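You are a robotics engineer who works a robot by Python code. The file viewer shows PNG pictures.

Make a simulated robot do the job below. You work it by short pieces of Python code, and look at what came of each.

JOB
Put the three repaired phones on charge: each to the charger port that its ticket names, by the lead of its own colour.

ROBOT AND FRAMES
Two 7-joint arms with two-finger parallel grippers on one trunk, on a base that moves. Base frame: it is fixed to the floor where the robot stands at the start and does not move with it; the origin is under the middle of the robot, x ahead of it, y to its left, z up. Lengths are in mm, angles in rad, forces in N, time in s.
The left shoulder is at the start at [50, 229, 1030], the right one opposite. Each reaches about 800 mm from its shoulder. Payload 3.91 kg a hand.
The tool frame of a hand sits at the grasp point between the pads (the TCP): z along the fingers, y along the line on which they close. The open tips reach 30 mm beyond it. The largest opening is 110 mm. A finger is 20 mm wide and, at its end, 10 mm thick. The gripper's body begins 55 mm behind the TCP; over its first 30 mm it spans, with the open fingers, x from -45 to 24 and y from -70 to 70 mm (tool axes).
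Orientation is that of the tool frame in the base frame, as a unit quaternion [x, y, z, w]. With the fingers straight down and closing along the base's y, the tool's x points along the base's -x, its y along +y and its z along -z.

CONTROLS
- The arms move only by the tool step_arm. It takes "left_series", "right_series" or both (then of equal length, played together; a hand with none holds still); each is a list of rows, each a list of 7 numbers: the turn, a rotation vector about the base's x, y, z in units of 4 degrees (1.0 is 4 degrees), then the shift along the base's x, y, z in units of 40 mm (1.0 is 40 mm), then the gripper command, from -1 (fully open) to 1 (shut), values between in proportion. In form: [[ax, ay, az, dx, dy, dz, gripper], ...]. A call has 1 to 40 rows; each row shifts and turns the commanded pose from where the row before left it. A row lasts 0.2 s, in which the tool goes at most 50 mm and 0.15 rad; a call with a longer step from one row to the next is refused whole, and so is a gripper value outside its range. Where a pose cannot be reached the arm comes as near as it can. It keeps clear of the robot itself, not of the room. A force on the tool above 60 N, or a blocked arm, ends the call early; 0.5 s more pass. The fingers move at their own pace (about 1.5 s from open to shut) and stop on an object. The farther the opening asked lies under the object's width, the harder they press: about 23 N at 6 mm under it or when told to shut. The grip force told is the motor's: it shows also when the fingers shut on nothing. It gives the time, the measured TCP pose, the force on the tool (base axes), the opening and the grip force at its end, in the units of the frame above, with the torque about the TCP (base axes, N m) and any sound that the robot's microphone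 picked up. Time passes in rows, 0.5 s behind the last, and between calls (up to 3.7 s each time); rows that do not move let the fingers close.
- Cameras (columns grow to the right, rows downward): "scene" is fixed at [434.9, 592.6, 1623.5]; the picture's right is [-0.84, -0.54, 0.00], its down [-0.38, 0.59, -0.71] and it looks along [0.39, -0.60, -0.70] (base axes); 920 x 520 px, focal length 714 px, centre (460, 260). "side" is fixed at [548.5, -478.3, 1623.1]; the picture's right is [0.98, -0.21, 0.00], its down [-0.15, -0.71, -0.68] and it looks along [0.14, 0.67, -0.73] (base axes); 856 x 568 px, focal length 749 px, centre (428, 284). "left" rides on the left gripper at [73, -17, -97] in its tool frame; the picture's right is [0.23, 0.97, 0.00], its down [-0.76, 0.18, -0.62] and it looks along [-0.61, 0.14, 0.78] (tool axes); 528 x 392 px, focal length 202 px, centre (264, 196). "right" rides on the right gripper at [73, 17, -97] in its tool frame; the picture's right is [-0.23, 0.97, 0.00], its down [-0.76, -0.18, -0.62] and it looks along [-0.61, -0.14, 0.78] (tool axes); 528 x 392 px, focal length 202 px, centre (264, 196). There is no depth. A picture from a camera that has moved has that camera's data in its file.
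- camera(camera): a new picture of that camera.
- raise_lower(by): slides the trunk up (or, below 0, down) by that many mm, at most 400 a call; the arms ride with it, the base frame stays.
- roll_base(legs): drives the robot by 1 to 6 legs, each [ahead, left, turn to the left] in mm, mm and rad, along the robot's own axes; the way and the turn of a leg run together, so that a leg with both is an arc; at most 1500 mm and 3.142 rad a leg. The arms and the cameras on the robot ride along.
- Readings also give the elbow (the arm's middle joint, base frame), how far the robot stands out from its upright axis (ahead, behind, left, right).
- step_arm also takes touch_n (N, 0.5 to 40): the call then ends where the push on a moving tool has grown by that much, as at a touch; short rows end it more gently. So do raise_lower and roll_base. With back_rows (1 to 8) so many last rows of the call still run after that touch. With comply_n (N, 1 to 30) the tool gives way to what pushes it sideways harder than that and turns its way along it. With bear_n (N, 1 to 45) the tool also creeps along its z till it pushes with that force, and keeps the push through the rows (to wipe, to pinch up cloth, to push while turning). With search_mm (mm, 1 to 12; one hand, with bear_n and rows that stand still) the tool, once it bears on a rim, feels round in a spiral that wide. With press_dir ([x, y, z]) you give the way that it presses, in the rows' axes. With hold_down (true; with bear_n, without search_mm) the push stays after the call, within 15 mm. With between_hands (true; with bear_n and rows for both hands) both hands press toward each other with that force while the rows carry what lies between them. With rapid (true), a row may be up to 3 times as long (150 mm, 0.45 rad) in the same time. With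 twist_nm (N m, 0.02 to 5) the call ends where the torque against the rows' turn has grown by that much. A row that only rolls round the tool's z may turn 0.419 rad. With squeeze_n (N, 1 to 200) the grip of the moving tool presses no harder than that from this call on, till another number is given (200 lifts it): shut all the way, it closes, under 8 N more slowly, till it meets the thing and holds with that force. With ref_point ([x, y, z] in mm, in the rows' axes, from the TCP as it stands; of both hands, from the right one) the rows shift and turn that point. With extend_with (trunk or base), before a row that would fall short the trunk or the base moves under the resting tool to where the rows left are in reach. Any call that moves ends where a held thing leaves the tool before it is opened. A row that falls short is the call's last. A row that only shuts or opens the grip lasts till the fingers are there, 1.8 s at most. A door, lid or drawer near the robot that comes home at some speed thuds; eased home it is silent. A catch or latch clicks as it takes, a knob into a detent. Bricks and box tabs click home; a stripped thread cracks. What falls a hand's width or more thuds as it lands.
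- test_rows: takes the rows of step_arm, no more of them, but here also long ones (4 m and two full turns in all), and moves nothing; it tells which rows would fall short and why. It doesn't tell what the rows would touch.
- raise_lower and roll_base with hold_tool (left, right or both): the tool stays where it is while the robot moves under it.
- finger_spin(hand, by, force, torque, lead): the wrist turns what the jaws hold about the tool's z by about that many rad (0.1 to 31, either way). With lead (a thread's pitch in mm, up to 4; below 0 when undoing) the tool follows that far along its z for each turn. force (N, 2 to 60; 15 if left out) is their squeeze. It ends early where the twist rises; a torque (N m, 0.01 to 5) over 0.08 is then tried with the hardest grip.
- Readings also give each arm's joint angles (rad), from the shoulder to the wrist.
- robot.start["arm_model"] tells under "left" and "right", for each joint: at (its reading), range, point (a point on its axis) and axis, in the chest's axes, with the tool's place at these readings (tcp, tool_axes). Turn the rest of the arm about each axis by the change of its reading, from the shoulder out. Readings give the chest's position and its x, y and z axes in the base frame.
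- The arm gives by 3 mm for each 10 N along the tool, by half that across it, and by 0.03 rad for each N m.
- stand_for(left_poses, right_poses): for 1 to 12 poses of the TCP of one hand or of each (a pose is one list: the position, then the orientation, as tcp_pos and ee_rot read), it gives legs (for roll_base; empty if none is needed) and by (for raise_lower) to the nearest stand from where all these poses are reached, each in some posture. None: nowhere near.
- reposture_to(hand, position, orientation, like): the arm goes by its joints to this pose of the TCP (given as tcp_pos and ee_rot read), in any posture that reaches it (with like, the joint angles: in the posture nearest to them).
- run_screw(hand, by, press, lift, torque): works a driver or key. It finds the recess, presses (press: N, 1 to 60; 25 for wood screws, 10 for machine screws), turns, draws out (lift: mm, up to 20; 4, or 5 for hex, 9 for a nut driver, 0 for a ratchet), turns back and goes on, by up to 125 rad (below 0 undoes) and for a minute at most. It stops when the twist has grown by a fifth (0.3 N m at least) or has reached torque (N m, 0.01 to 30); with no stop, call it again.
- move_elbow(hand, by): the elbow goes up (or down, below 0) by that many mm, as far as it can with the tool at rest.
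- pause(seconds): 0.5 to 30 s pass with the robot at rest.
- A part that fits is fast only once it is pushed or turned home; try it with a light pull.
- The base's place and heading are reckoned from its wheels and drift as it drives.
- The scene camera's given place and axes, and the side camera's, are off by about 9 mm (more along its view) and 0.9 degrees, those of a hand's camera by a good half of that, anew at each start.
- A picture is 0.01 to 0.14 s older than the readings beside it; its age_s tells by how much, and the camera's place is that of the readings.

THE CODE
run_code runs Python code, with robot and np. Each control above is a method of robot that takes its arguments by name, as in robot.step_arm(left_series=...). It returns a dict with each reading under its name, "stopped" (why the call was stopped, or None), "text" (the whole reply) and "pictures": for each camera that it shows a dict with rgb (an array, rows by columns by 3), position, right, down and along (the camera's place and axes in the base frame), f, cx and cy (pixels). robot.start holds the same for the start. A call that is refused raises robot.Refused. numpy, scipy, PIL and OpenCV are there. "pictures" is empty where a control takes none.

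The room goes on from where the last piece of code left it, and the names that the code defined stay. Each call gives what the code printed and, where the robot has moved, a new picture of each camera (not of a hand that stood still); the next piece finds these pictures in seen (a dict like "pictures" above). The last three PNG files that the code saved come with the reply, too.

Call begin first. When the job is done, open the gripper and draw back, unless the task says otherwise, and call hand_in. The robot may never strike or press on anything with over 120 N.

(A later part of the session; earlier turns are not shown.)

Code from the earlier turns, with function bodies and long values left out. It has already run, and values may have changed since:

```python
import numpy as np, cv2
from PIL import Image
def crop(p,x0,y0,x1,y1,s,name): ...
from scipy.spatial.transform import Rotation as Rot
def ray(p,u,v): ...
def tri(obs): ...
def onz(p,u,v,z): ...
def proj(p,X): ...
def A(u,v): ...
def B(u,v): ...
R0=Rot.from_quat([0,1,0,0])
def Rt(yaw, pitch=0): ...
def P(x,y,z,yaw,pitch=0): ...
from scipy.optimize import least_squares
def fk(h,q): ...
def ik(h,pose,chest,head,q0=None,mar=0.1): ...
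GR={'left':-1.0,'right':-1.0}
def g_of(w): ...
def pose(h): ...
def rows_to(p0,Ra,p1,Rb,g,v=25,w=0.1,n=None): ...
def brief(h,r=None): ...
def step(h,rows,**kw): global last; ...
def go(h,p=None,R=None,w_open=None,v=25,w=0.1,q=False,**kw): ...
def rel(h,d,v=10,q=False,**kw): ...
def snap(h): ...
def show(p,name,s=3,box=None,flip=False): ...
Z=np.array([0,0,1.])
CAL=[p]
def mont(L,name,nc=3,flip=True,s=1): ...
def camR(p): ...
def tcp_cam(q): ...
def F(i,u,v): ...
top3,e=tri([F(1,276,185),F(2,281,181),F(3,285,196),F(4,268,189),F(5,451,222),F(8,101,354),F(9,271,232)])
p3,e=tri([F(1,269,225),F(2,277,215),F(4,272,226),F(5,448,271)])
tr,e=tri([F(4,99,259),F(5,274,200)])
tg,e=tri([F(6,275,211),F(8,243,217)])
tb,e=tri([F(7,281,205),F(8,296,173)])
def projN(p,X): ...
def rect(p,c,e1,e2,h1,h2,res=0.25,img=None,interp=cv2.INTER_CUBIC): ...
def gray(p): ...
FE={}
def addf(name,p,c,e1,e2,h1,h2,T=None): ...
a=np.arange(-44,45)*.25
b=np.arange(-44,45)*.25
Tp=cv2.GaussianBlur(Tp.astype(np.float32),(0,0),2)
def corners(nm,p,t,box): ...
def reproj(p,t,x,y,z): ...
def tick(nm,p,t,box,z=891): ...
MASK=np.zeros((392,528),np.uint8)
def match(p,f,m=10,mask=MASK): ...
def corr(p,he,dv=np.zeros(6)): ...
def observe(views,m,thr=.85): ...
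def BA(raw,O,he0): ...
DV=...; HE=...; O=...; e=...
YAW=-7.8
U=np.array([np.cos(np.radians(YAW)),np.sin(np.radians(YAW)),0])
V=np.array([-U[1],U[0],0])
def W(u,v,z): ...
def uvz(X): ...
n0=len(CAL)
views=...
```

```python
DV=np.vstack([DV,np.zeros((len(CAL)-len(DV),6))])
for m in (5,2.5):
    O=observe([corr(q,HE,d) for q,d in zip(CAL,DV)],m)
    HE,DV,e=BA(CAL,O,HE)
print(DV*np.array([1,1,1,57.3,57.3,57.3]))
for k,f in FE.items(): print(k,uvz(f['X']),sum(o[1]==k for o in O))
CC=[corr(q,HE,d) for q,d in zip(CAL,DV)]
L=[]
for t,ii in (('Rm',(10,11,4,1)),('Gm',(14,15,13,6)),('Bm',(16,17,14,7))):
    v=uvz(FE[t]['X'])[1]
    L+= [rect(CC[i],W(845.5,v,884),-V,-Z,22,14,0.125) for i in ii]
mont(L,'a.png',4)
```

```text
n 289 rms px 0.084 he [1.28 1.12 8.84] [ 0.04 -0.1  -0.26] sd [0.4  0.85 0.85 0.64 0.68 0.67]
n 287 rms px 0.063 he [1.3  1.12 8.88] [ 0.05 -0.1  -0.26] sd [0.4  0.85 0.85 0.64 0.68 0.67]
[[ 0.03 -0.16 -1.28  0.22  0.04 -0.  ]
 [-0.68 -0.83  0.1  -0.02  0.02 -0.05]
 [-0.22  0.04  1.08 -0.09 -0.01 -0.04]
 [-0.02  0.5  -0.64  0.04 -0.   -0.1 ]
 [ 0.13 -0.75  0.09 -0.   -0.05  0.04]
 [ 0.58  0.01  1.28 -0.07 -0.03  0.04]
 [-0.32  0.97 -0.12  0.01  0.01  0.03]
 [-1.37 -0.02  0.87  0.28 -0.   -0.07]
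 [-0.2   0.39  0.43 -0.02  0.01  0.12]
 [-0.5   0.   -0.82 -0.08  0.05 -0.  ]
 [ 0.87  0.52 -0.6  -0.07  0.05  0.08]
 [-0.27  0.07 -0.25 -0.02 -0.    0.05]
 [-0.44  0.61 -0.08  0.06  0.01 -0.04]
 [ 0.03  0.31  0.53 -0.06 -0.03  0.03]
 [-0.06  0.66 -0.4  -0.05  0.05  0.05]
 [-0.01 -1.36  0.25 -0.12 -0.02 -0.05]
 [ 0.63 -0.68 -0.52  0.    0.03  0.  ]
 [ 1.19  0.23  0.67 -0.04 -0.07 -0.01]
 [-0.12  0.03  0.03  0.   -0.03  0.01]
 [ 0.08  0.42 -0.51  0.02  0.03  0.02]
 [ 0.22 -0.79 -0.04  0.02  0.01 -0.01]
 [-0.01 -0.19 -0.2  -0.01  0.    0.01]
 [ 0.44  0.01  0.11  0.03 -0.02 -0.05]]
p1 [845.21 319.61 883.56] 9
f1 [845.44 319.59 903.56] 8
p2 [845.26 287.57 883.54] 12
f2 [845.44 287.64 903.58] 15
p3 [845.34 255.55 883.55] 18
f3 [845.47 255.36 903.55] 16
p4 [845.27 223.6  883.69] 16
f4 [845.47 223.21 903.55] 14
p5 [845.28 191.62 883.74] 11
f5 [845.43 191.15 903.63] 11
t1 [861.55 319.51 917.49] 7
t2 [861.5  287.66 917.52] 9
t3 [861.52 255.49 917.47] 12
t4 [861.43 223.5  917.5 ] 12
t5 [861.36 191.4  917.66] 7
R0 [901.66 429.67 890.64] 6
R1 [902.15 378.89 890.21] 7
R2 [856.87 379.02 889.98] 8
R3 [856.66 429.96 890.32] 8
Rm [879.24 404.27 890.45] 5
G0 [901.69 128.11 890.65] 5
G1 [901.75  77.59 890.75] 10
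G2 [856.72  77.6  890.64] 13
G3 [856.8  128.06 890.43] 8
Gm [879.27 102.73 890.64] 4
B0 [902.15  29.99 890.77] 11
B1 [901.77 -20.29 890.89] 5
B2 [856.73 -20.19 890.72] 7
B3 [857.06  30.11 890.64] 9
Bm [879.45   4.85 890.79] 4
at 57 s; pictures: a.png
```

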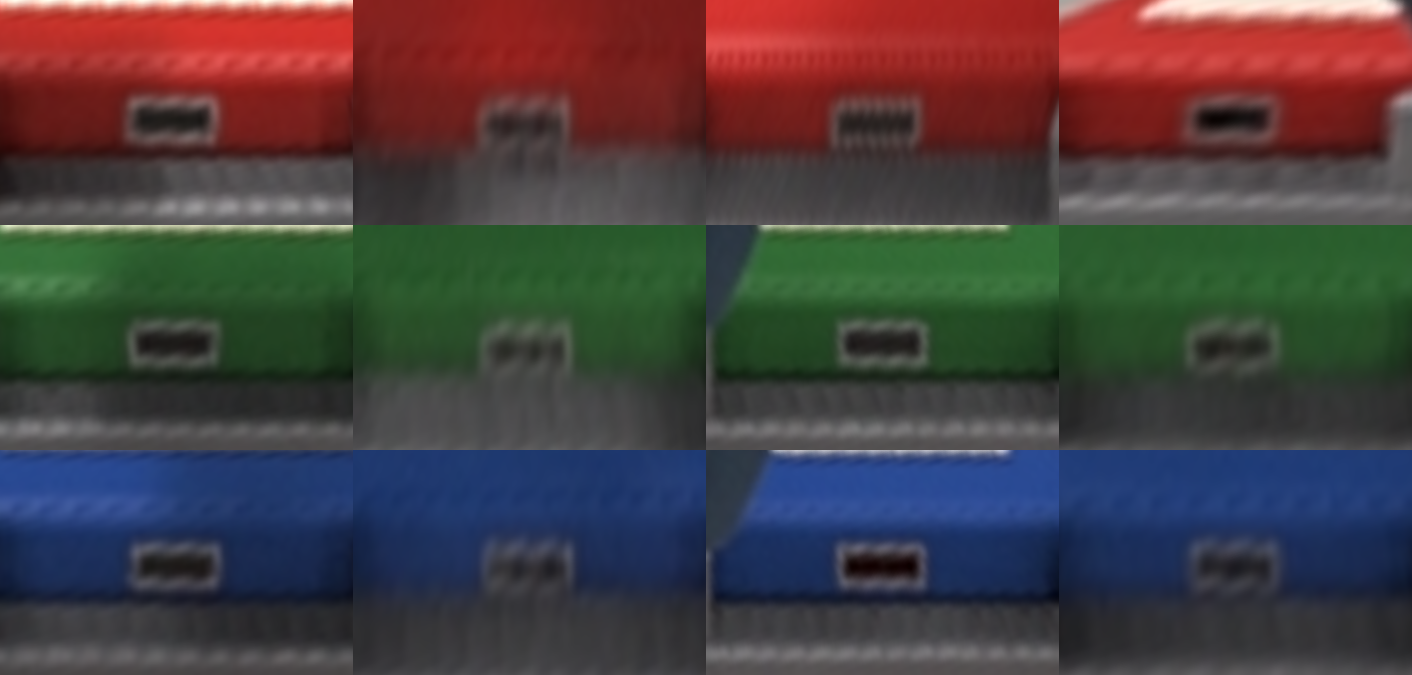

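```python
PORT={'p%d'%i:W(845.3,319.55-32*(i-1),883.6) for i in range(1,6)}
PORT.update(R=W(845.1,404.7,883.4),G=W(845.1,103.0,883.5),B=W(845.1,5.0,883.5))
def dirs(yaw):
    a=np.radians(yaw);return np.array([np.cos(a),np.sin(a),0]),np.array([-np.sin(a),np.cos(a),0])
def grid(im,res,stepmm=5):
    im=im.copy();h,w=im.shape[:2];cy,cx=h//2,w//2;s=stepmm/res
    for k in range(-30,31):
        for j in range(-30,31):
            x=int(round(cx+k*s));y=int(round(cy+j*s))
            if 0<=x<w and 0<=y<h: cv2.circle(im,(x,y),2 if (k==0 or j==0) else 1,(255,255,0) if (k==0 or j==0) else (0,255,255),-1)
    return im
def top(p,c,yaw,h1=18,h2=32,res=.125):
    a,b=dirs(yaw);return grid(rect(p,c,-b,-a,h1,h2,res),res)
print(tri([(CC[21],527-251,391-(645-392)),(CC[22],527-(749-528),391-(612-392)),(CC[0],527-515/3,391-1003/3),(CC[3],527-(1186-1056),391-276)]))
print(tri([(CC[21],527-306,391-(679-392)),(CC[22],527-(771-528),391-(649-392)),(CC[0],527-737/3,391-915/3),(CC[4],527-321,391-(715-392))]))
gA=onz(CC[21],527-251,391-(645-392),861);gC=onz(CC[21],527-306,391-(679-392),860)
mont([top(CC[i],gA,42) for i in (21,22,0,3,9)]+[top(CC[i],gC,42) for i in (21,22,0,4,20)],'a.png',5);print(gA,gC)
```

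```text
(array([755.07, 208.37, 852.66]), [1.09, 1.22, 0.31, 1.06])
(array([781.11, 155.9 , 853.88]), [1.07, 2.23, 1.02, 1.14])
[754.07 206.28 861.  ] [778.97 156.29 860.  ]
at 57 s; pictures: a.png
```

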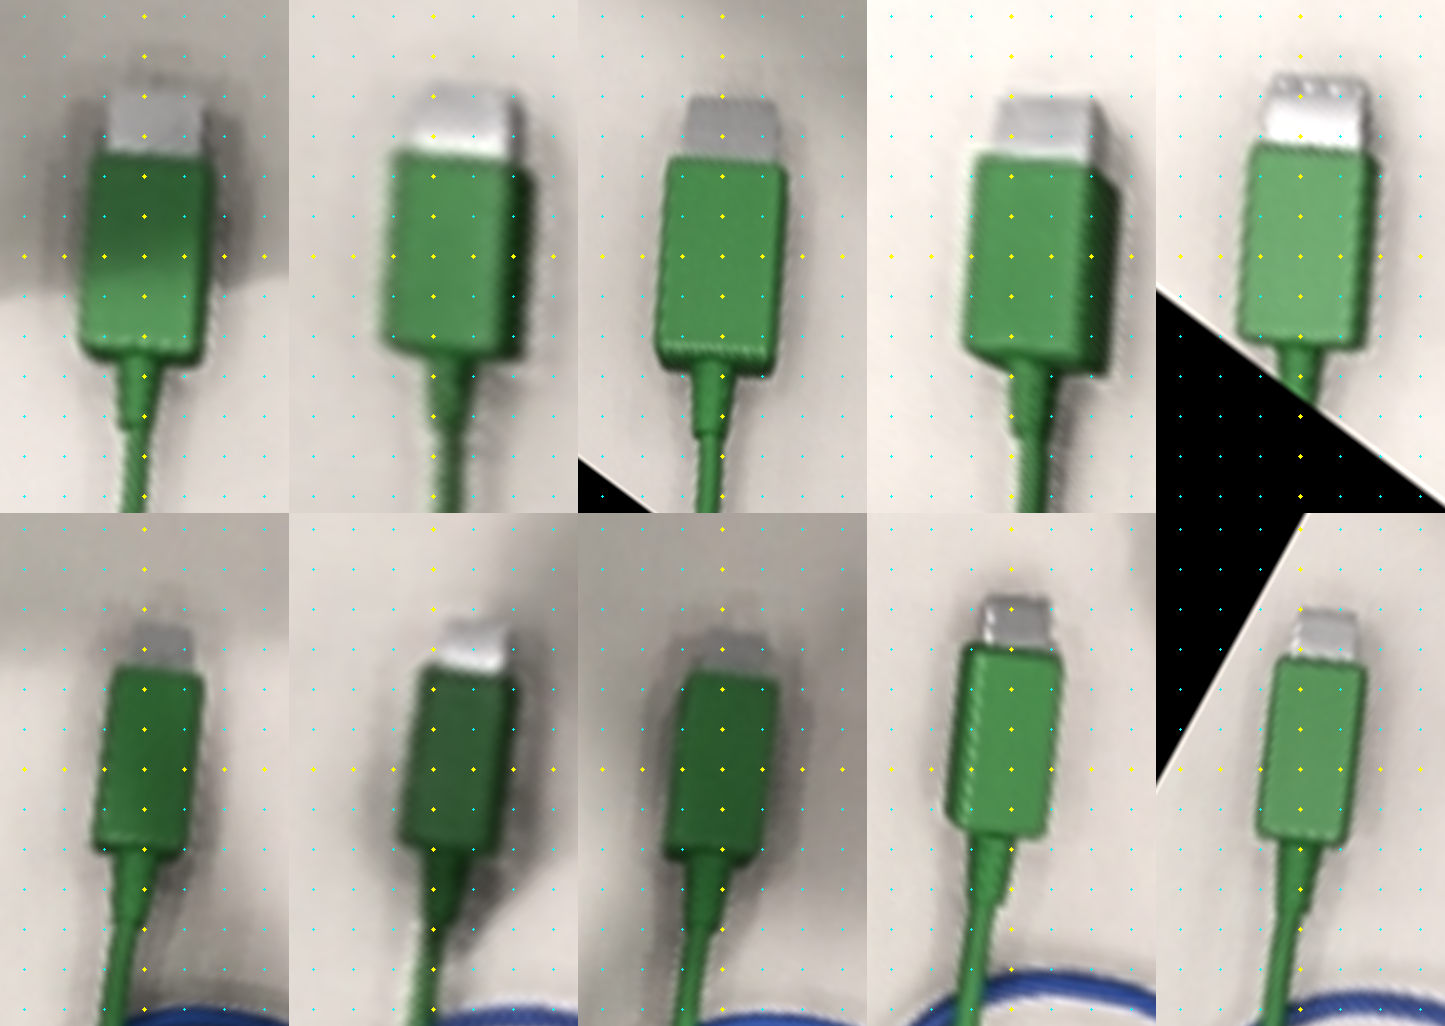

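```python
from scipy.spatial import ConvexHull
from scipy.ndimage import map_coordinates
def chroma(p,col):
    k='ch'+col
    if k not in p:
        a=p['rgb'].astype(np.float32);i='RGB'.index(col)
        o={'R':a[...,1],'G':a[...,0],'B':a[...,0]}[col]
        p[k]=np.clip((a[...,i]-o)/(a[...,i]+40),-.1,1)
    return p[k]
def boxpts(L,Wd,H,x0=0,ch=.6):
    P_=[]
    for s in(-1,1):
        for t in(-1,1):
            for u in(-1,1):
                for k in range(3):
                    d=np.array([L/2-ch,Wd/2-ch,H/2-ch]);d[k]+=ch;P_.append(d*[s,t,u]+[x0,0,0])
    return np.array(P_)
def sdist(poly,pix):
    h=ConvexHull(poly);return (pix@h.equations[:,:2].T+h.equations[:,2]).max(1)
def cone(L):
    t=np.linspace(0,2*np.pi,10,endpoint=False)
    return np.vstack([np.c_[np.full(10,x),r*np.cos(t),r*np.sin(t)] for x,r in((-L/2,2.7),(-L/2-10,1.9))])
def pixset(p,c,Rm,dim,mask=MASK,band=3):
    poly=projN(p,c+boxpts(*dim)@Rm.T)
    if poly.min()<3 or poly[:,0].max()>524 or poly[:,1].max()>388: return None
    x0,y0=np.floor(poly.min(0)-4).astype(int).clip(0);x1,y1=np.ceil(poly.max(0)+4).astype(int)
    xx,yy=np.meshgrid(np.arange(x0,min(x1,528)),np.arange(y0,min(y1,392)));pix=np.c_[xx.ravel(),yy.ravel()]
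    pix=pix[np.abs(sdist(poly,pix))<band]
    if mask is not None and mask[pix[:,1],pix[:,0]].any(): return None
    return pix
def fitplug(views,col,c,yaw,dim,freedim=False,fixz=None,mask=MASK):
    x=np.r_[c,yaw,dim]
    for it in range(2):
        D=[]
        for p in views:
            if (x[:3]-p['position'])@p['along']<40: continue
            pix=pixset(p,x[:3],Rot.from_euler('z',x[3],degrees=True).as_matrix(),x[4:],mask)
            if pix is None: continue
            ch=chroma(p,col)[pix[:,1],pix[:,0]];hi=np.percentile(ch,80);lo=np.percentile(ch,15)
            if hi-lo<.15: continue
            D.append((p,pix,np.clip((ch-lo)/(hi-lo),0,1)))
        def f(y):
            Rm=Rot.from_euler('z',y[3],degrees=True).as_matrix();E=[]
            for p,pix,a in D:
                d=np.minimum(sdist(projN(p,y[:3]+boxpts(*y[4:])@Rm.T),pix),sdist(projN(p,y[:3]+cone(y[4])@Rm.T),pix))
                E.append(1/(1+np.exp(d/.4))-a)
            E.append((y[4:]-dim)*(0.01 if freedim else 300))
            if fixz is not None: E.append([(y[2]-fixz)*300])
            return np.concatenate(E)
        s=least_squares(f,x,diff_step=None,x_scale=1.0);x=s.x
    print(col,len(D),'views',x,'rms',np.sqrt((s.fun**2).mean()).round(3),'bottom',round(x[2]-x[6]/2,2))
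    return x
DA=np.array([24,16,8.]);DC=np.array([22,12,6.5])
PL={}
def seed(i,u,v,z): return onz(CC[i],527-u,391-v,z)
PL['GA']=fitplug(CC,'G',seed(21,251,645-392,857.5),39,DA,True)
PL['GC']=fitplug(CC,'G',seed(21,306,679-392,857),37,DC,True)
PL['RA']=fitplug(CC,'R',seed(18,268,243,857.5),-98,DA,True)
PL['RC']=fitplug(CC,'R',seed(18,216,227,857),-98,DC,True)
PL['BA']=fitplug(CC,'B',seed(18,314,291,857.5),-100,DA,True)
PL['BC']=fitplug(CC,'B',seed(18,385,324,857),-110,DC,True)
```

```text
G 4 views [754.98 207.75 854.95  38.03  25.03  15.1    5.43] rms 0.082 bottom 852.23
G 11 views [781.55 156.94 854.    35.06  23.05  11.47   5.2 ] rms 0.099 bottom 851.39
R 2 views [ 745.17 -112.5   854.09 -103.34   25.07   15.07    7.63] rms 0.086 bottom 850.28
R 9 views [ 801.16 -126.82  853.53 -103.5    23.34   11.38    6.53] rms 0.078 bottom 850.27
B 5 views [ 702.    -72.03  854.15 -111.35   25.32   15.01    7.43] rms 0.091 bottom 850.44
B 3 views [ 647.28  -52.08  853.08 -122.71   23.2    11.27    6.37] rms 0.091 bottom 849.9
at 57 s; pictures: none, as the robot has not moved
```

```python
Mc=Rot.concatenate([q['tR'].inv()*Rot.from_matrix(camR(q)) for q in CAL]).mean()
tc=np.mean([q['tR'].inv().apply(np.array(q['position'])-q['tp']) for q in CAL],0)
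MT=Mc*Rot.from_rotvec(HE[3:]);TT=tc+Mc.apply(HE[:3]);print(tc,TT)
def locate(p,mask=MASK,q=False):
    dv=np.zeros(6);sc_=np.array([.9,.9,.9,.002,.002,.002]);O=[];e=np.zeros(1)
    for m in (5,2):
        c=corr(p,HE,dv);O=[]
        for k,f in FE.items():
            o=match(c,f,m,mask)
            if o and o[1]>.88: O.append((k,o[0]))
        if not O: break
        X=np.array([FE[k]['X'] for k,_ in O]);uv=np.array([o for _,o in O])
        def f(x):
            e=(projN(corr(p,HE,x*sc_),X)-uv)/.15
            e=e/(1+(e**2).sum(1,keepdims=True)/4)**.25
            return np.r_[e.ravel(),x]
        s=least_squares(f,np.zeros(6));dv=s.x*sc_;e=s.fun[:-6]*.15
    c=corr(p,HE,dv);c['R']=Rot.from_matrix(camR(c))*MT.inv();c['tcp']=c['position']-c['R'].apply(TT);c['nf']=len(O)
    if not q: print('loc n',len(O),'rms',np.sqrt((e**2).mean()).round(2),'tcp uvz',uvz(c['tcp']),'ypr',(c['R']*R0.inv()).as_euler('ZYX',degrees=True),'read',uvz(p['tp']))
    return c
def toolcam(p):
    M=MT.as_matrix();return {**p,'position':TT,'right':M[:,0],'down':M[:,1],'along':M[:,2],'cx':263.5,'cy':195.5}
def fmask(w):
    m=np.zeros((392,528),np.uint8);t=toolcam(CAL[0])
    cv2.fillPoly(m,[np.array([(0,205),(60,205),(136,218),(362,246),(450,262),(528,300),(528,392),(0,392)])],1)
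    for s in(-1,1):
        P_=np.array([[x,s*(w/2+y),z] for x in(-11,11) for y,z in((-1,31),(11,31),(-1,-40),(20,-40),(17,0))])
        uv=projN(t,P_);cv2.fillConvexPoly(m,cv2.convexHull(uv.round().astype(np.int32)),1)
    return m
def look(q=False):
    p=snap('left');return locate(p,fmask(p['open']),q)
def overlay(c,segs,name,box,s=8):
    a=cv2.resize(c['rgb'][box[1]:box[3],box[0]:box[2]],None,fx=s,fy=s,interpolation=cv2.INTER_CUBIC)
    for cam,P_,col in segs:
        uv=(projN(cam,np.array(P_,float))-box[:2]+.5)*s-.5
        cv2.polylines(a,[(uv*16).round().astype(np.int32)],True,col,1,cv2.LINE_AA,4)
    a=np.ascontiguousarray(a[::-1,::-1])
    if name: Image.fromarray(a).save(name)
    return a
def fing(c):
    w=c['open']/2;t=toolcam(c)
    return [(t,[[10,s*w,30],[-10,s*w,30],[-10,s*w,0],[10,s*w,0]],(255,255,0)) for s in(-1,1)]
DA=np.array([24.5,15,7.6]);DC=np.array([22.5,11.3,6.4]);ZT=850.3
x=PL['GC'];a,b=dirs(x[3])
go('left',[x[0],x[1],960],Rt(x[3]),w_open=28,q=True)
go('left',np.r_[x[:2]-2.5*a[:2],900],Rt(x[3]),v=15)
c=look()
y=fitplug([c],'G',np.r_[x[:2],ZT+3.2],x[3],DC,fixz=ZT+3.2,mask=None)
print('plug in tool',c['R'].inv().apply(y[:3]-c['tcp']))
overlay(c,fing(c),'a.png',(180,70,350,240),7);
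```

```text
[ 71.93 -16.53 -97.94] [ 65.99 -13.82 -91.7 ]
left t 59.7 p [782.1, 153.3, 899.1] ypr [35.17 -0.22 -0.07] F [0.8, 0.9, 0.0] T [0.03, -0.01, 0.0] open 27.7 gf 0.1 stop None
    ["left joints allow a turn about the tool's z of: [4.887, -1.047]"]
loc n 1 rms 0.0 tcp uvz [754.06 257.58 898.58] ypr [35.12 -0.3  -0.11] read [754.06 258.02 899.1 ]
G 1 views [782.27 157.08 853.5   34.58  22.5   11.3    6.4 ] rms 0.085 bottom 850.3
plug in tool [-2.38  3.41 45.09]
at 60 s; pictures: scene, left, side, a.png
```

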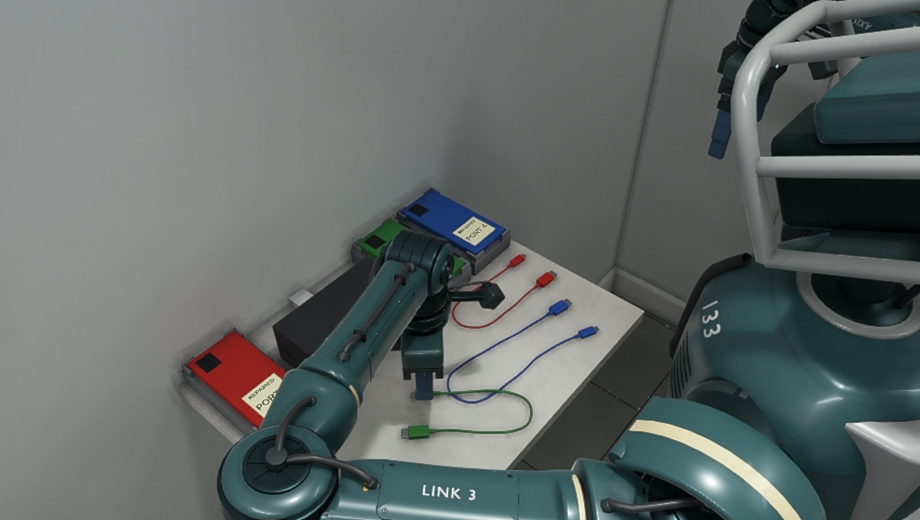

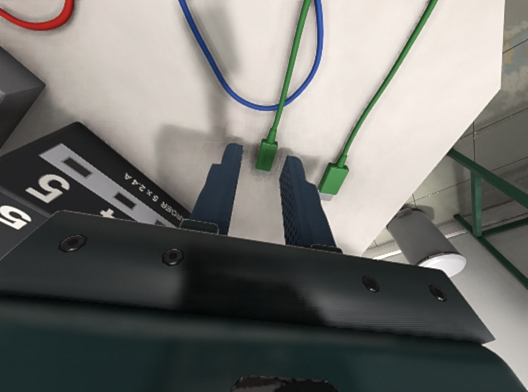

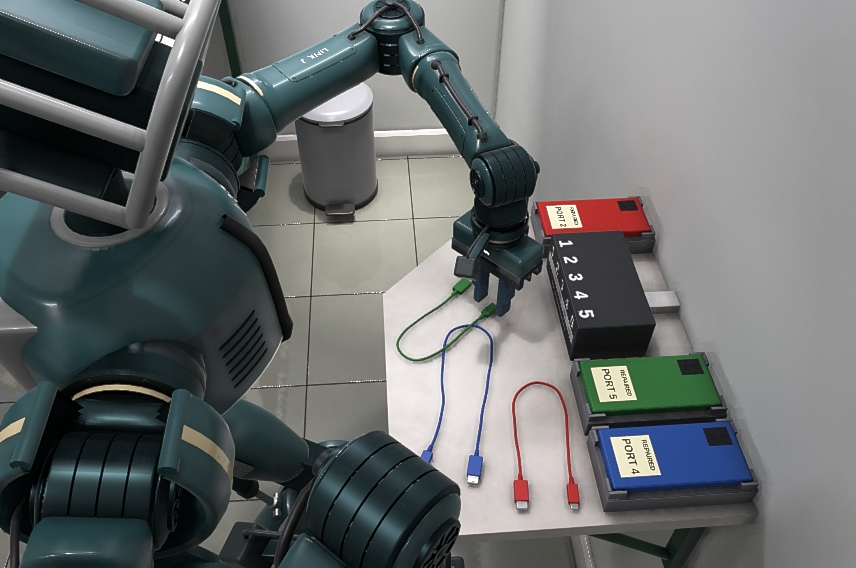

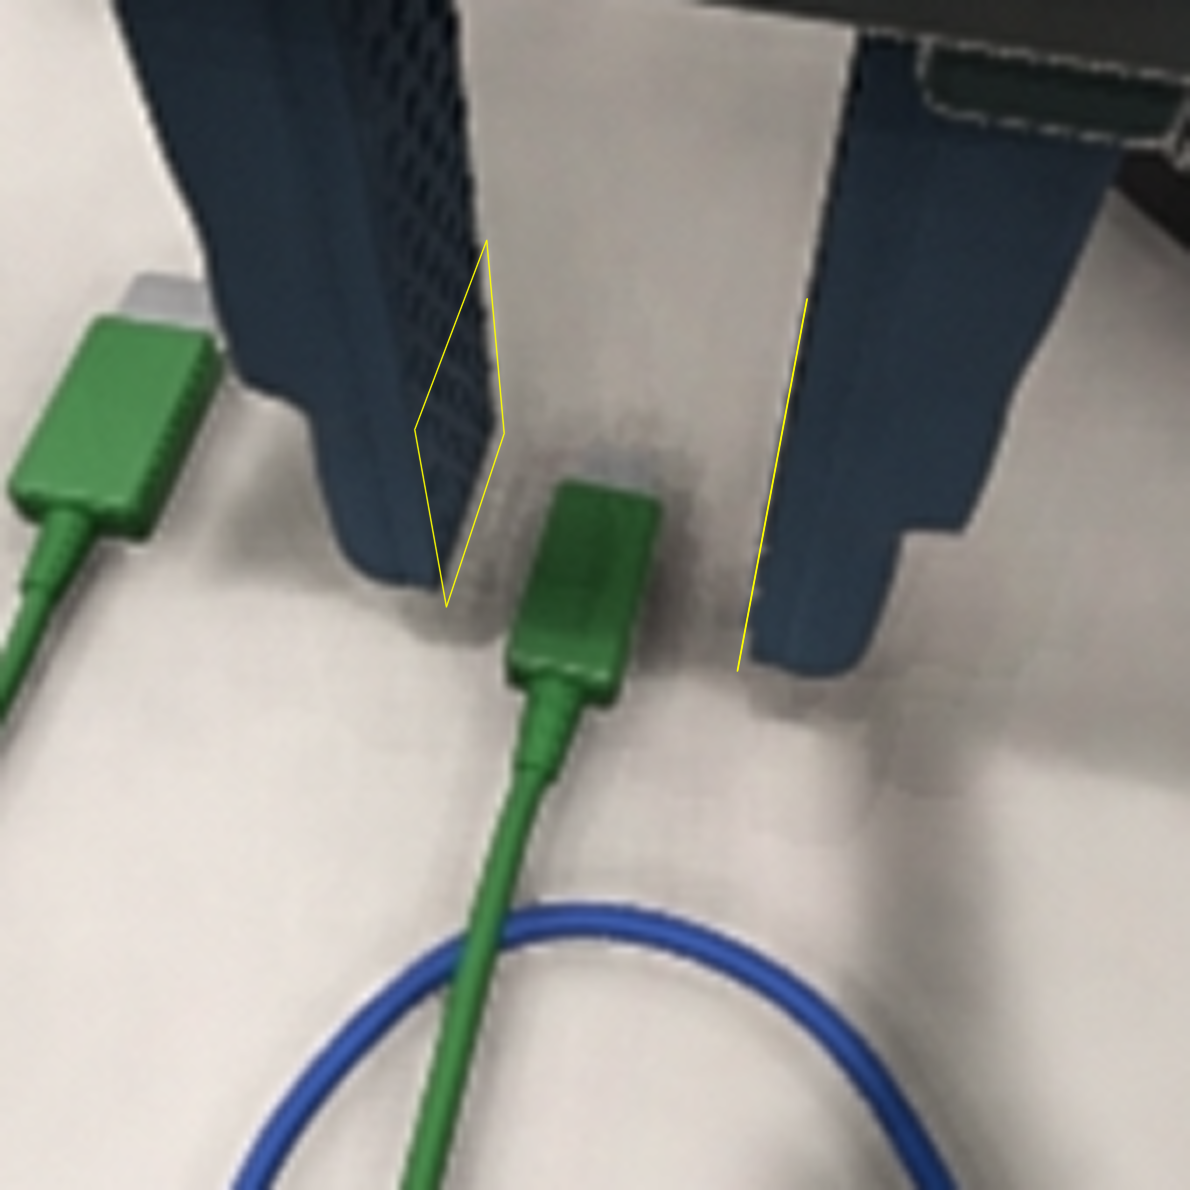

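```python
rel('left',3.4*b+0.1*a-10*Z,v=5,q=True)
rel('left',-14*Z,v=1.0,touch_n=2.5)
c=look()
y=fitplug([c],'G',np.r_[x[:2],ZT+3.2],x[3],DC,fixz=ZT+3.2,mask=None)
print('plug in tool',c['R'].inv().apply(y[:3]-c['tcp']))
overlay(c,fing(c),'a.png',(200,100,330,230),8);
```

```text
left t 64.0 p [779.6, 156.4, 880.7] ypr [35.27 -0.32  0.26] F [0.1, -0.3, 0.1] T [-0.02, -0.03, 0.0] open 27.6 gf 0.1 stop stopped in row 14 (left hand): the force on the tool changed by as much as was asked; the commanded pose now lies on the row's line, as far along as the tool got
    ["left joints allow a turn about the tool's z of: [4.887, -0.873]", "stopped in row 14 (left hand): the force on the tool changed by as much as was asked; the commanded pose now lies on the row's line, as far along as the tool got"]
loc n 0 rms 0.0 tcp uvz [751.07 259.85 880.04] ypr [35.19 -0.25  0.22] read [751.16 260.76 880.7 ]
G 1 views [781.68 156.74 853.5   34.11  22.5   11.3    6.4 ] rms 0.092 bottom 850.3
plug in tool [-2.47 -0.42 26.55]
at 64 s; pictures: scene, left, side, a.png
```

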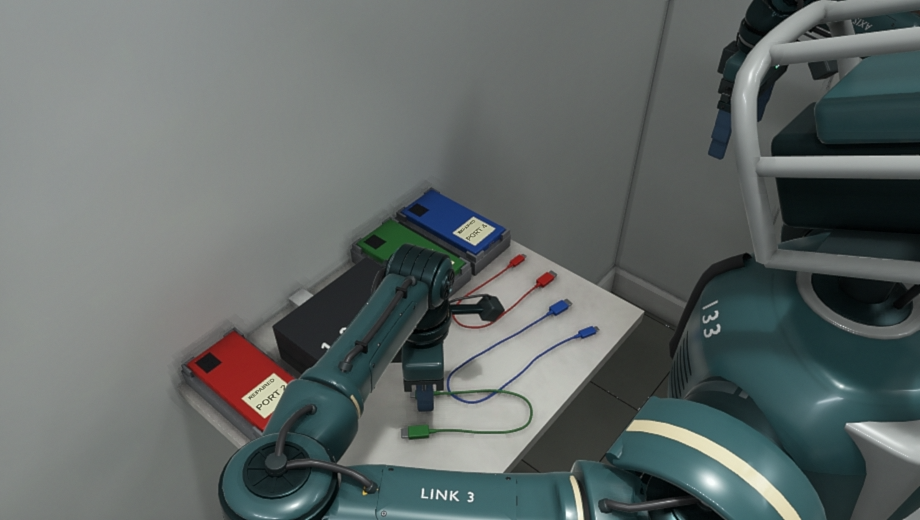

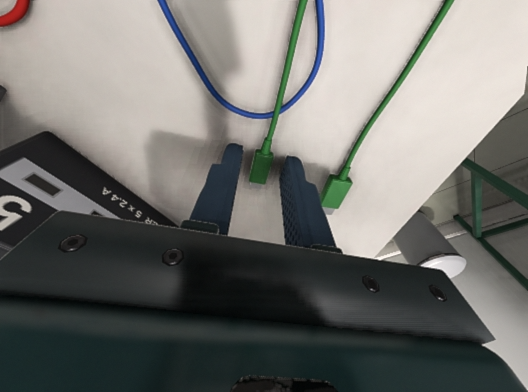

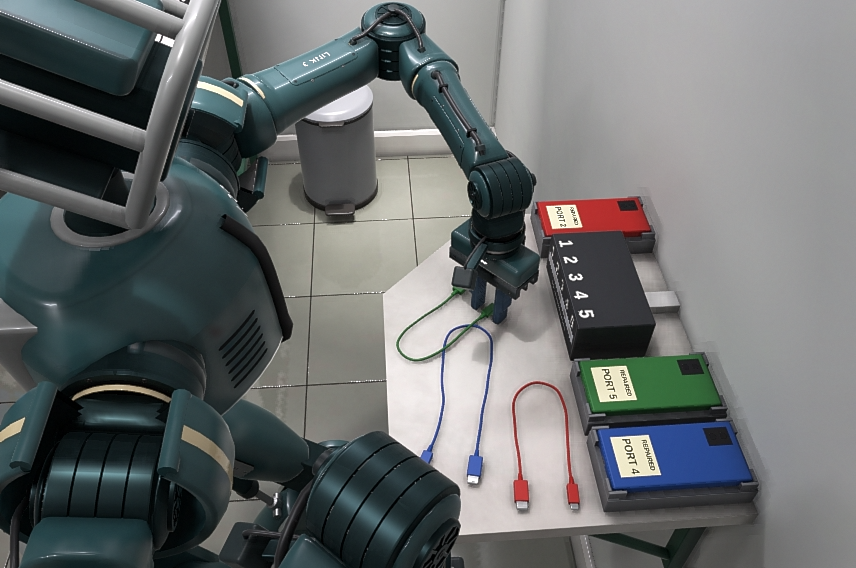

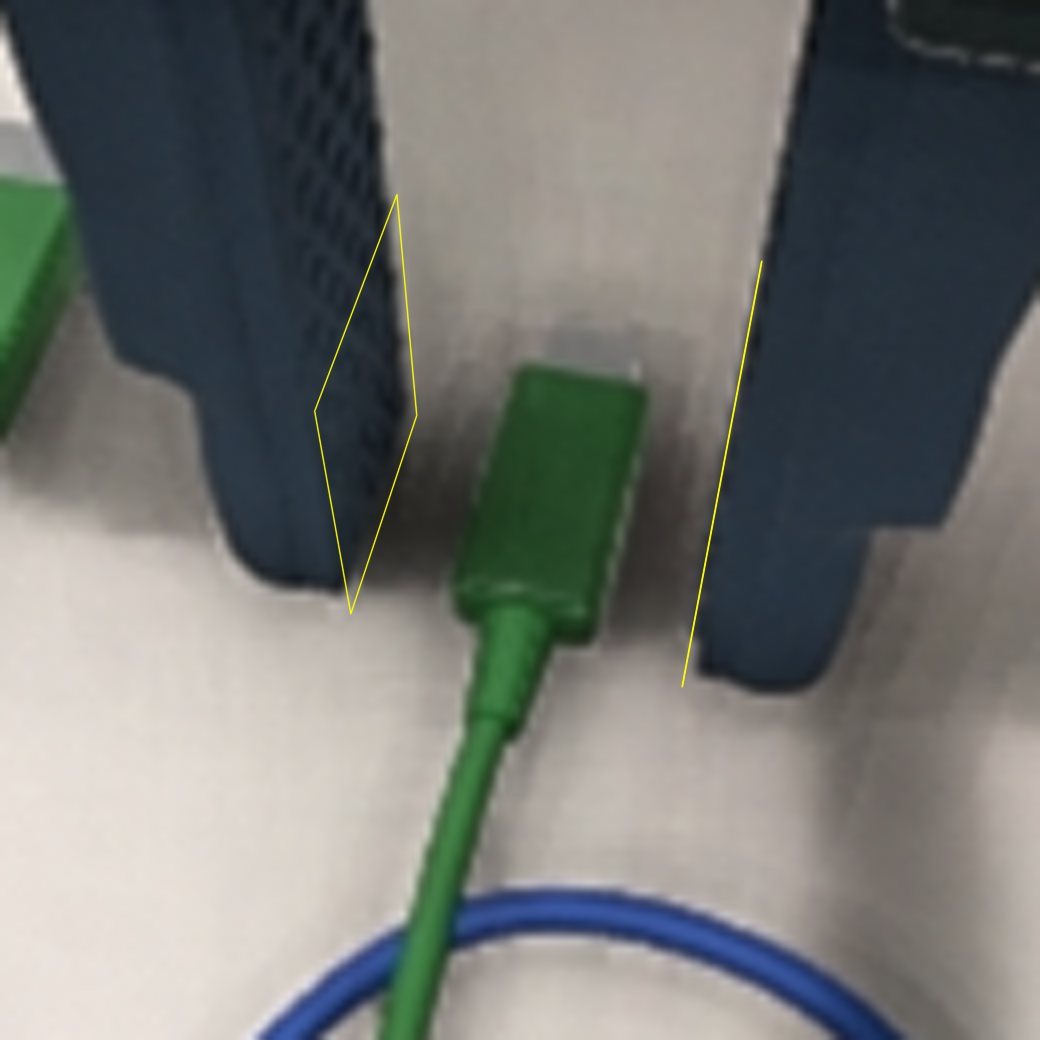

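```python
def grip(w=None,h='left',**kw):
    g=1.0 if w is None else g_of(w)
    step(h,[[0,0,0,0,0,0,g]]*2,**kw);brief(h)
def fitheld(c,col,x0,dim,zfix=True):
    # plug pose in tool frame: x,y,z,pitch,yaw
    t=toolcam(c);x=np.array(x0,float)
    def RM(y): return (Rot.from_euler('z',y[4],degrees=True)*Rot.from_euler('y',y[3],degrees=True)*R0).as_matrix()
    for it in range(2):
        pix=pixset(t,x[:3],RM(x),dim,None);ch=chroma(c,col)[pix[:,1],pix[:,0]]
        hi=np.percentile(ch,80);lo=np.percentile(ch,15);a=np.clip((ch-lo)/(hi-lo),0,1)
        def f(y):
            Rm=RM(y);d=np.minimum(sdist(projN(t,y[:3]+boxpts(*dim)@Rm.T),pix),sdist(projN(t,y[:3]+cone(dim[0])@Rm.T),pix))
            return np.r_[1/(1+np.exp(d/.4))-a,(y[2]-x0[2])*30,(y[3]-x0[3])*30]
        x=least_squares(f,x).x
    return x
rel('left',0.5*Z,q=True)
grip()
c1=look()
rel('left',25*Z,v=5)
c2=look()
def plugsegs(c,x,dim,sh):
    t=toolcam(c);L,Wd,H=dim;Rm=(Rot.from_euler('z',x[4],degrees=True)*Rot.from_euler('y',x[3],degrees=True)*R0).as_matrix()
    b1=np.array([[L/2,Wd/2,H/2],[L/2,-Wd/2,H/2],[-L/2,-Wd/2,H/2],[-L/2,Wd/2,H/2]])
    b2=np.array([[L/2+sh[0],sh[1]/2,sh[2]/2],[L/2+sh[0],-sh[1]/2,sh[2]/2],[L/2,-sh[1]/2,sh[2]/2],[L/2,sh[1]/2,sh[2]/2]])
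    return [(t,x[:3]+b1@Rm.T,(255,255,0)),(t,x[:3]+b2@Rm.T,(255,0,255))]
SC=(7,8.3,2.6);SA=(11,12,4.5)
h1=fitheld(c1,'G',[-2.5,0,27.1,0,0],DC);h2=fitheld(c2,'G',[-2.5,0,27.1,0,0],DC);print(h1,h2)
BOX=(230,125,300,210)
mont([overlay(c1,[],None,BOX,8),overlay(c2,[],None,BOX,8),overlay(c2,plugsegs(c2,h2,DC,SC),None,BOX,8)],'a.png',3)
```

```text
left t 65.4 p [778.8, 157.0, 880.1] ypr [35.27 -0.32  0.26] F [-0.2, -0.5, 0.1] T [0.02, 0.0, -0.02] open 11.8 gf 22.8 stop None
    ["left joints allow a turn about the tool's z of: [4.887, -0.873]"]
loc n 0 rms 0.0 tcp uvz [750.11 260.07 880.56] ypr [35.2  -0.34  0.25] read [750.29 261.24 880.1 ]
left t 66.8 p [778.8, 157.0, 905.6] ypr [35.27 -0.32  0.26] F [-0.8, -0.3, -0.5] T [0.01, 0.02, 0.0] open 11.8 gf 22.9 stop None
    ["left joints allow a turn about the tool's z of: [4.887, -1.047]"]
loc n 3 rms 0.02 tcp uvz [750.48 260.65 905.89] ypr [35.23 -0.34  0.28] read [750.29 261.24 905.6 ]
[-2.7   0.66 27.1   0.   -1.58] [-2.54  0.81 27.1   0.   -2.76]
at 67 s; pictures: scene, left, side, a.png
```

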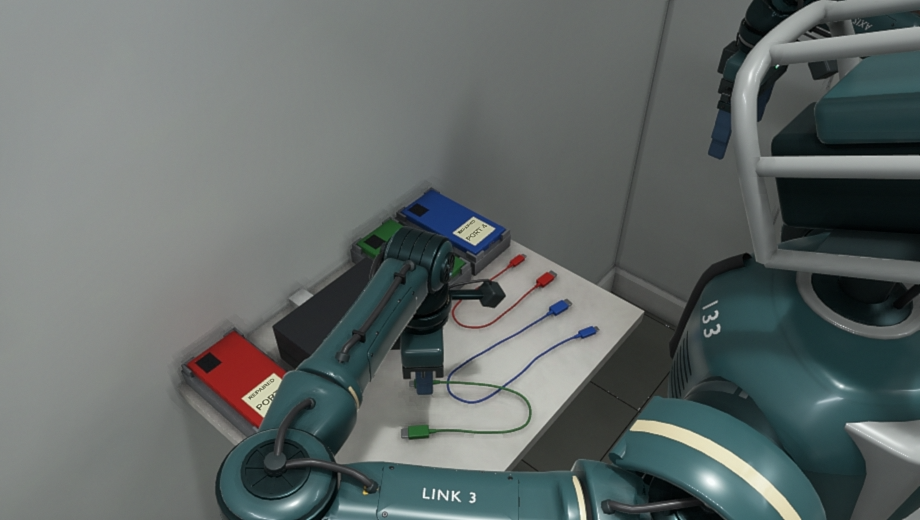

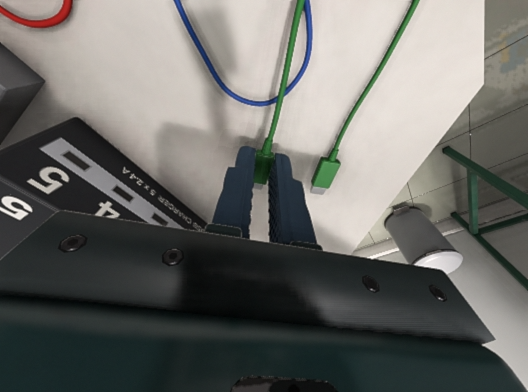

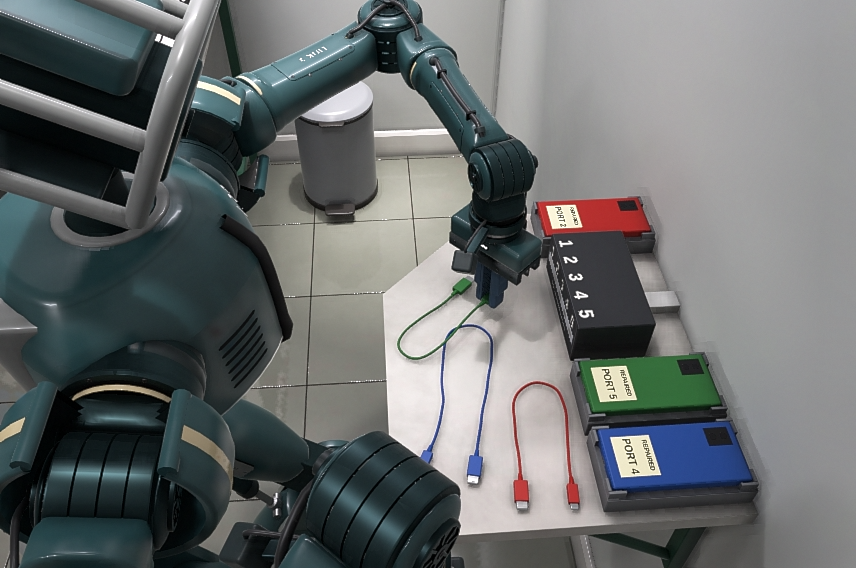

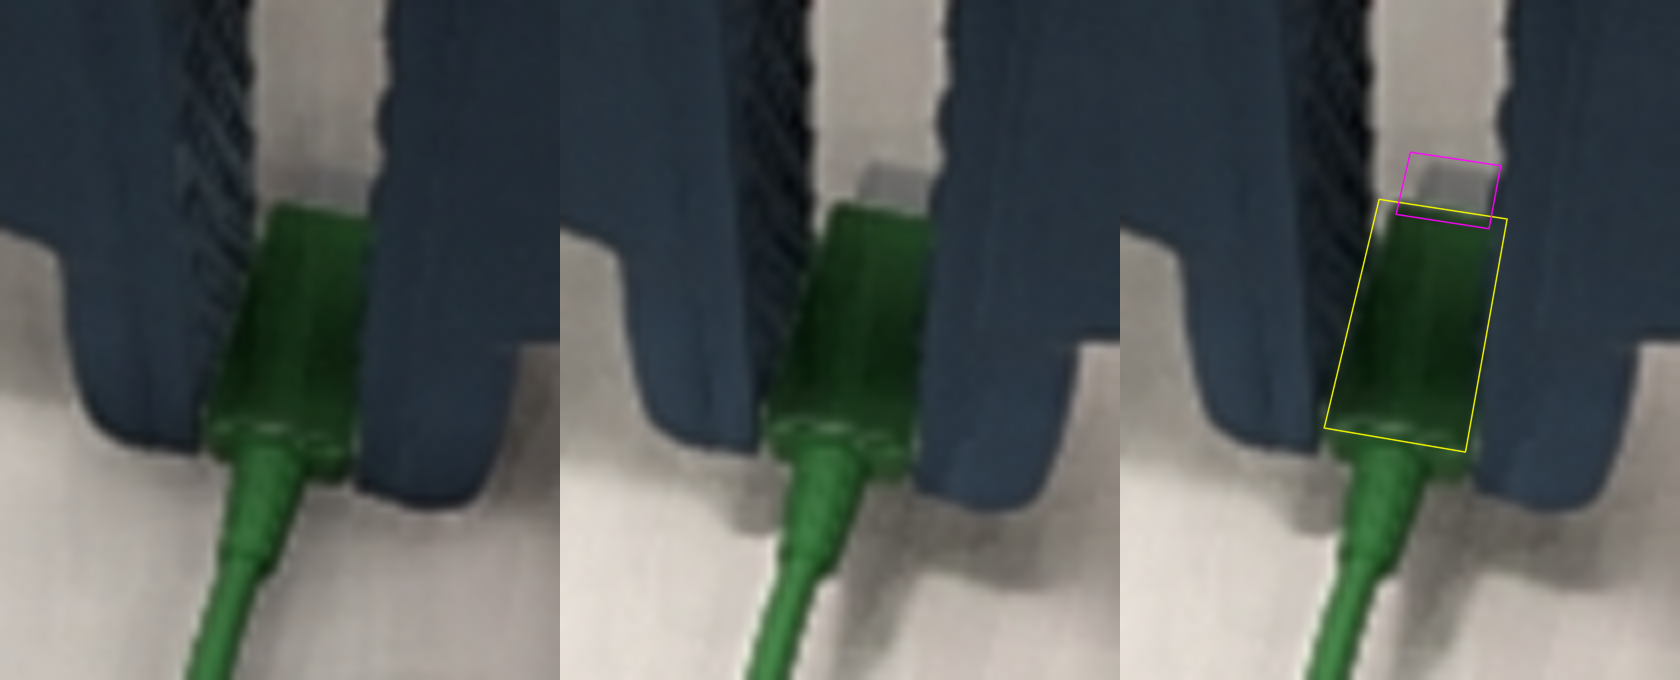

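```python
RI=Rt(YAW)
def mv(c,p,R,v=10,w=.08,q=True,**kw):
    r=step('left',rows_to(c['tcp'],c['R'],p,R,GR['left'],v,w),**kw)
    if not q or r['stopped']: brief('left')
    return r
def tip_err(c,tip,port): 
    return uvz(c['tcp']+c['R'].apply(tip)-port)
def portseg(c,port,w,h): return [(c,[port+s*w/2*V+t*h/2*Z for s,t in((1,1),(1,-1),(-1,-1),(-1,1))],(0,255,255))]
def align(tip,port,gap,R=None,n=3,tol=.3):
    R=RI if R is None else R
    for i in range(n+1):
        c=look(True);e=tip_err(c,tip,port);er=np.degrees((c['R']*R.inv()).magnitude())
        print(' nf',c['nf'],'tip-port uvz',e,'ypr',(c['R']*R0.inv()).as_euler('ZYX',degrees=True))
        if i==n or (abs(e[0]+gap)<1 and np.abs(e[1:]).max()<tol and er<.5): break
        mv(c,port-gap*U-R.apply(tip),R,v=5)
    return c
held=np.array([-2.5,-0.3,27.1,0,0]);tip=held[:3]+[-17.7,0,0]
rel('left',10*Z,q=True);c=look(True)
mv(c,PORT['G']-15*U+4*Z-RI.apply(tip),RI,v=12)
c=align(tip,PORT['G'],8)
overlay(c,plugsegs(c,held,DC,(6.5,8.3,2.6))+portseg(c,PORT['G'],9.3,3.5),'a.png',(210,125,320,235),9);
```

```text
nf 9 tip-port uvz [-15.15   1.12   2.93] ypr [-7.65  0.13  0.04]
 nf 11 tip-port uvz [-8.41  0.02  1.02] ypr [-8.12  0.07 -0.1 ]
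 nf 11 tip-port uvz [-8.14 -0.05 -0.01] ypr [-7.65 -0.03 -0.08]
at 72 s; pictures: scene, left, side, a.png
```

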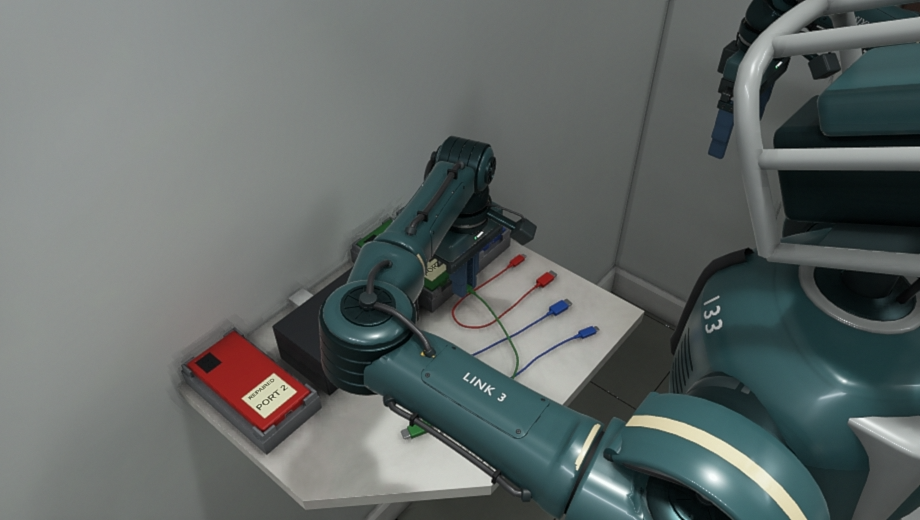

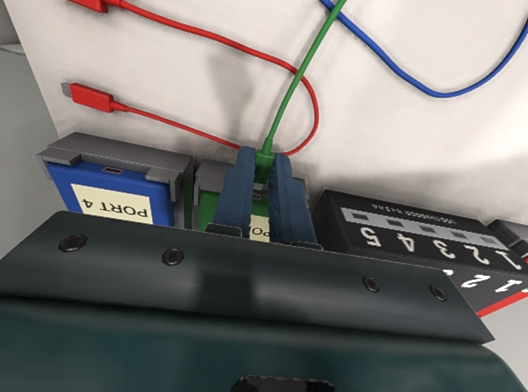

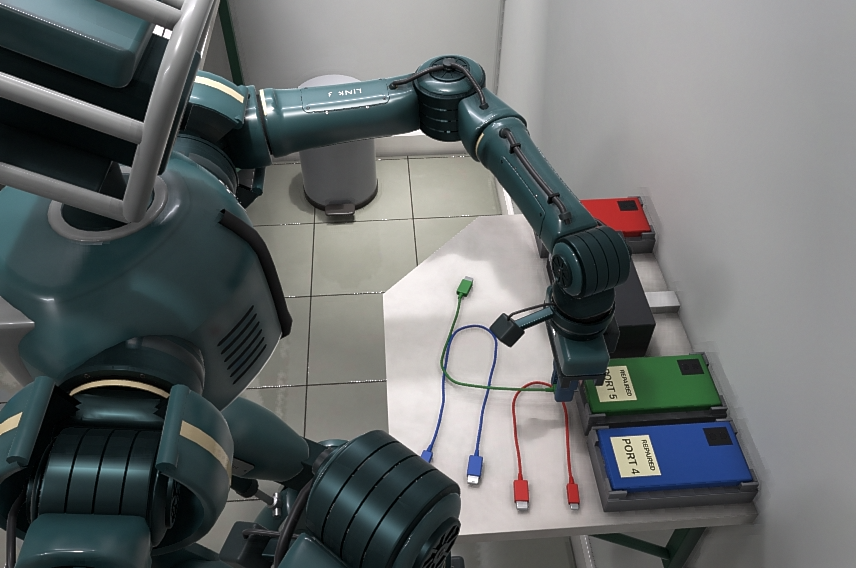

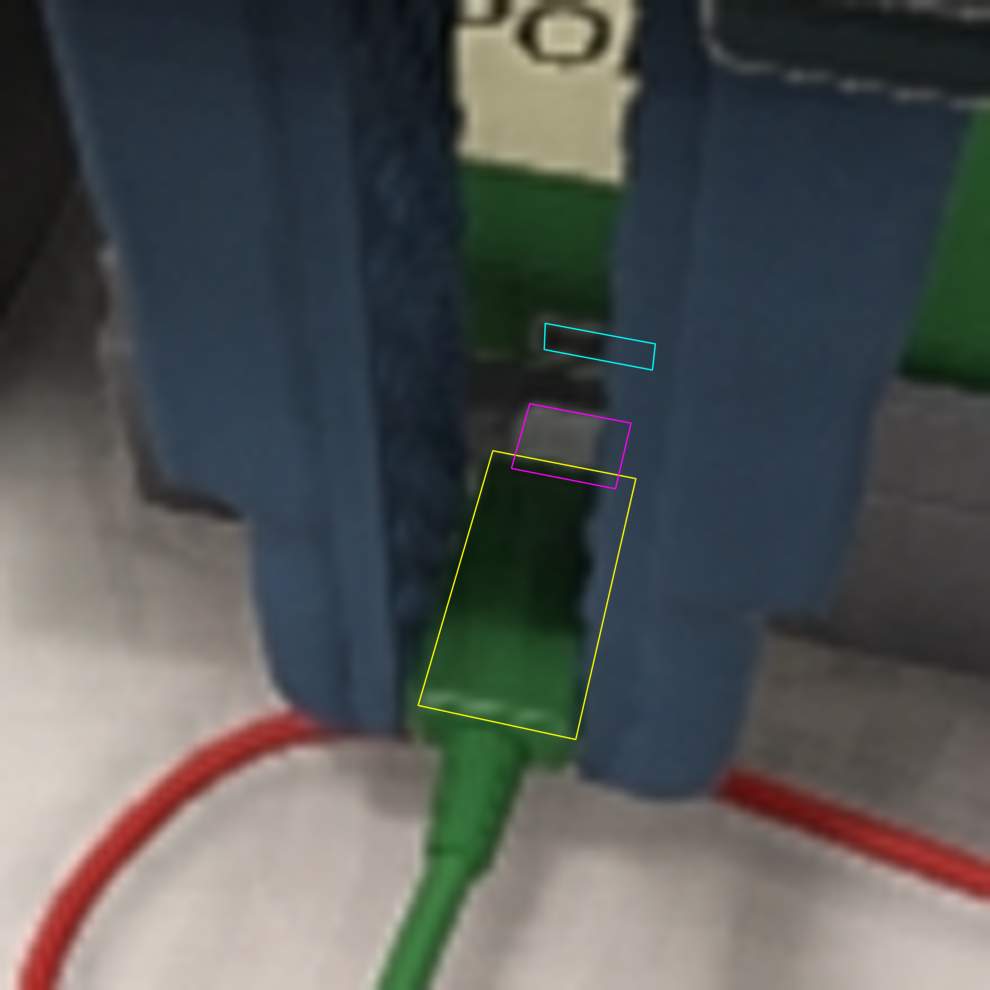

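```python
tip[1]=0.0
rel('left',6.5*U,v=1.5,q=True)
c=align(tip,PORT['G'],1.6,n=2,tol=.25)
a1=overlay(c,portseg(c,PORT['G'],9.3,3.5),None,(230,140,300,215),10)
rel('left',4*U,v=.5,touch_n=4)
c=look();print(tip_err(c,tip,PORT['G']))
mont([a1,overlay(c,portseg(c,PORT['G'],9.3,3.5),None,(230,140,300,215),10)],'a.png',2)
```

```text
nf 11 tip-port uvz [-1.64 -0.01  0.03] ypr [-7.64  0.07 -0.09]
left t 75.0 p [832.0, -9.0, 909.6] ypr [-7.68 -0.01 -0.11] F [-0.6, 0.1, -0.1] T [0.0, 0.03, 0.0] open 11.8 gf 23.5 stop stopped in row 6 (left hand): the force on the tool changed by as much as was asked; the commanded pose now lies on the row's line, as far along as the tool got
    ["left joints allow a turn about the tool's z of: [4.189, -1.745]", "stopped in row 6 (left hand): the force on the tool changed by as much as was asked; the commanded pose now lies on the row's line, as far along as the tool got"]
loc n 10 rms 0.05 tcp uvz [825.36 103.06 910.62] ypr [-7.66  0.01 -0.09] read [825.52 104.   909.6 ]
[0.46 0.07 0.01]
at 75 s; pictures: scene, left, side, a.png
```

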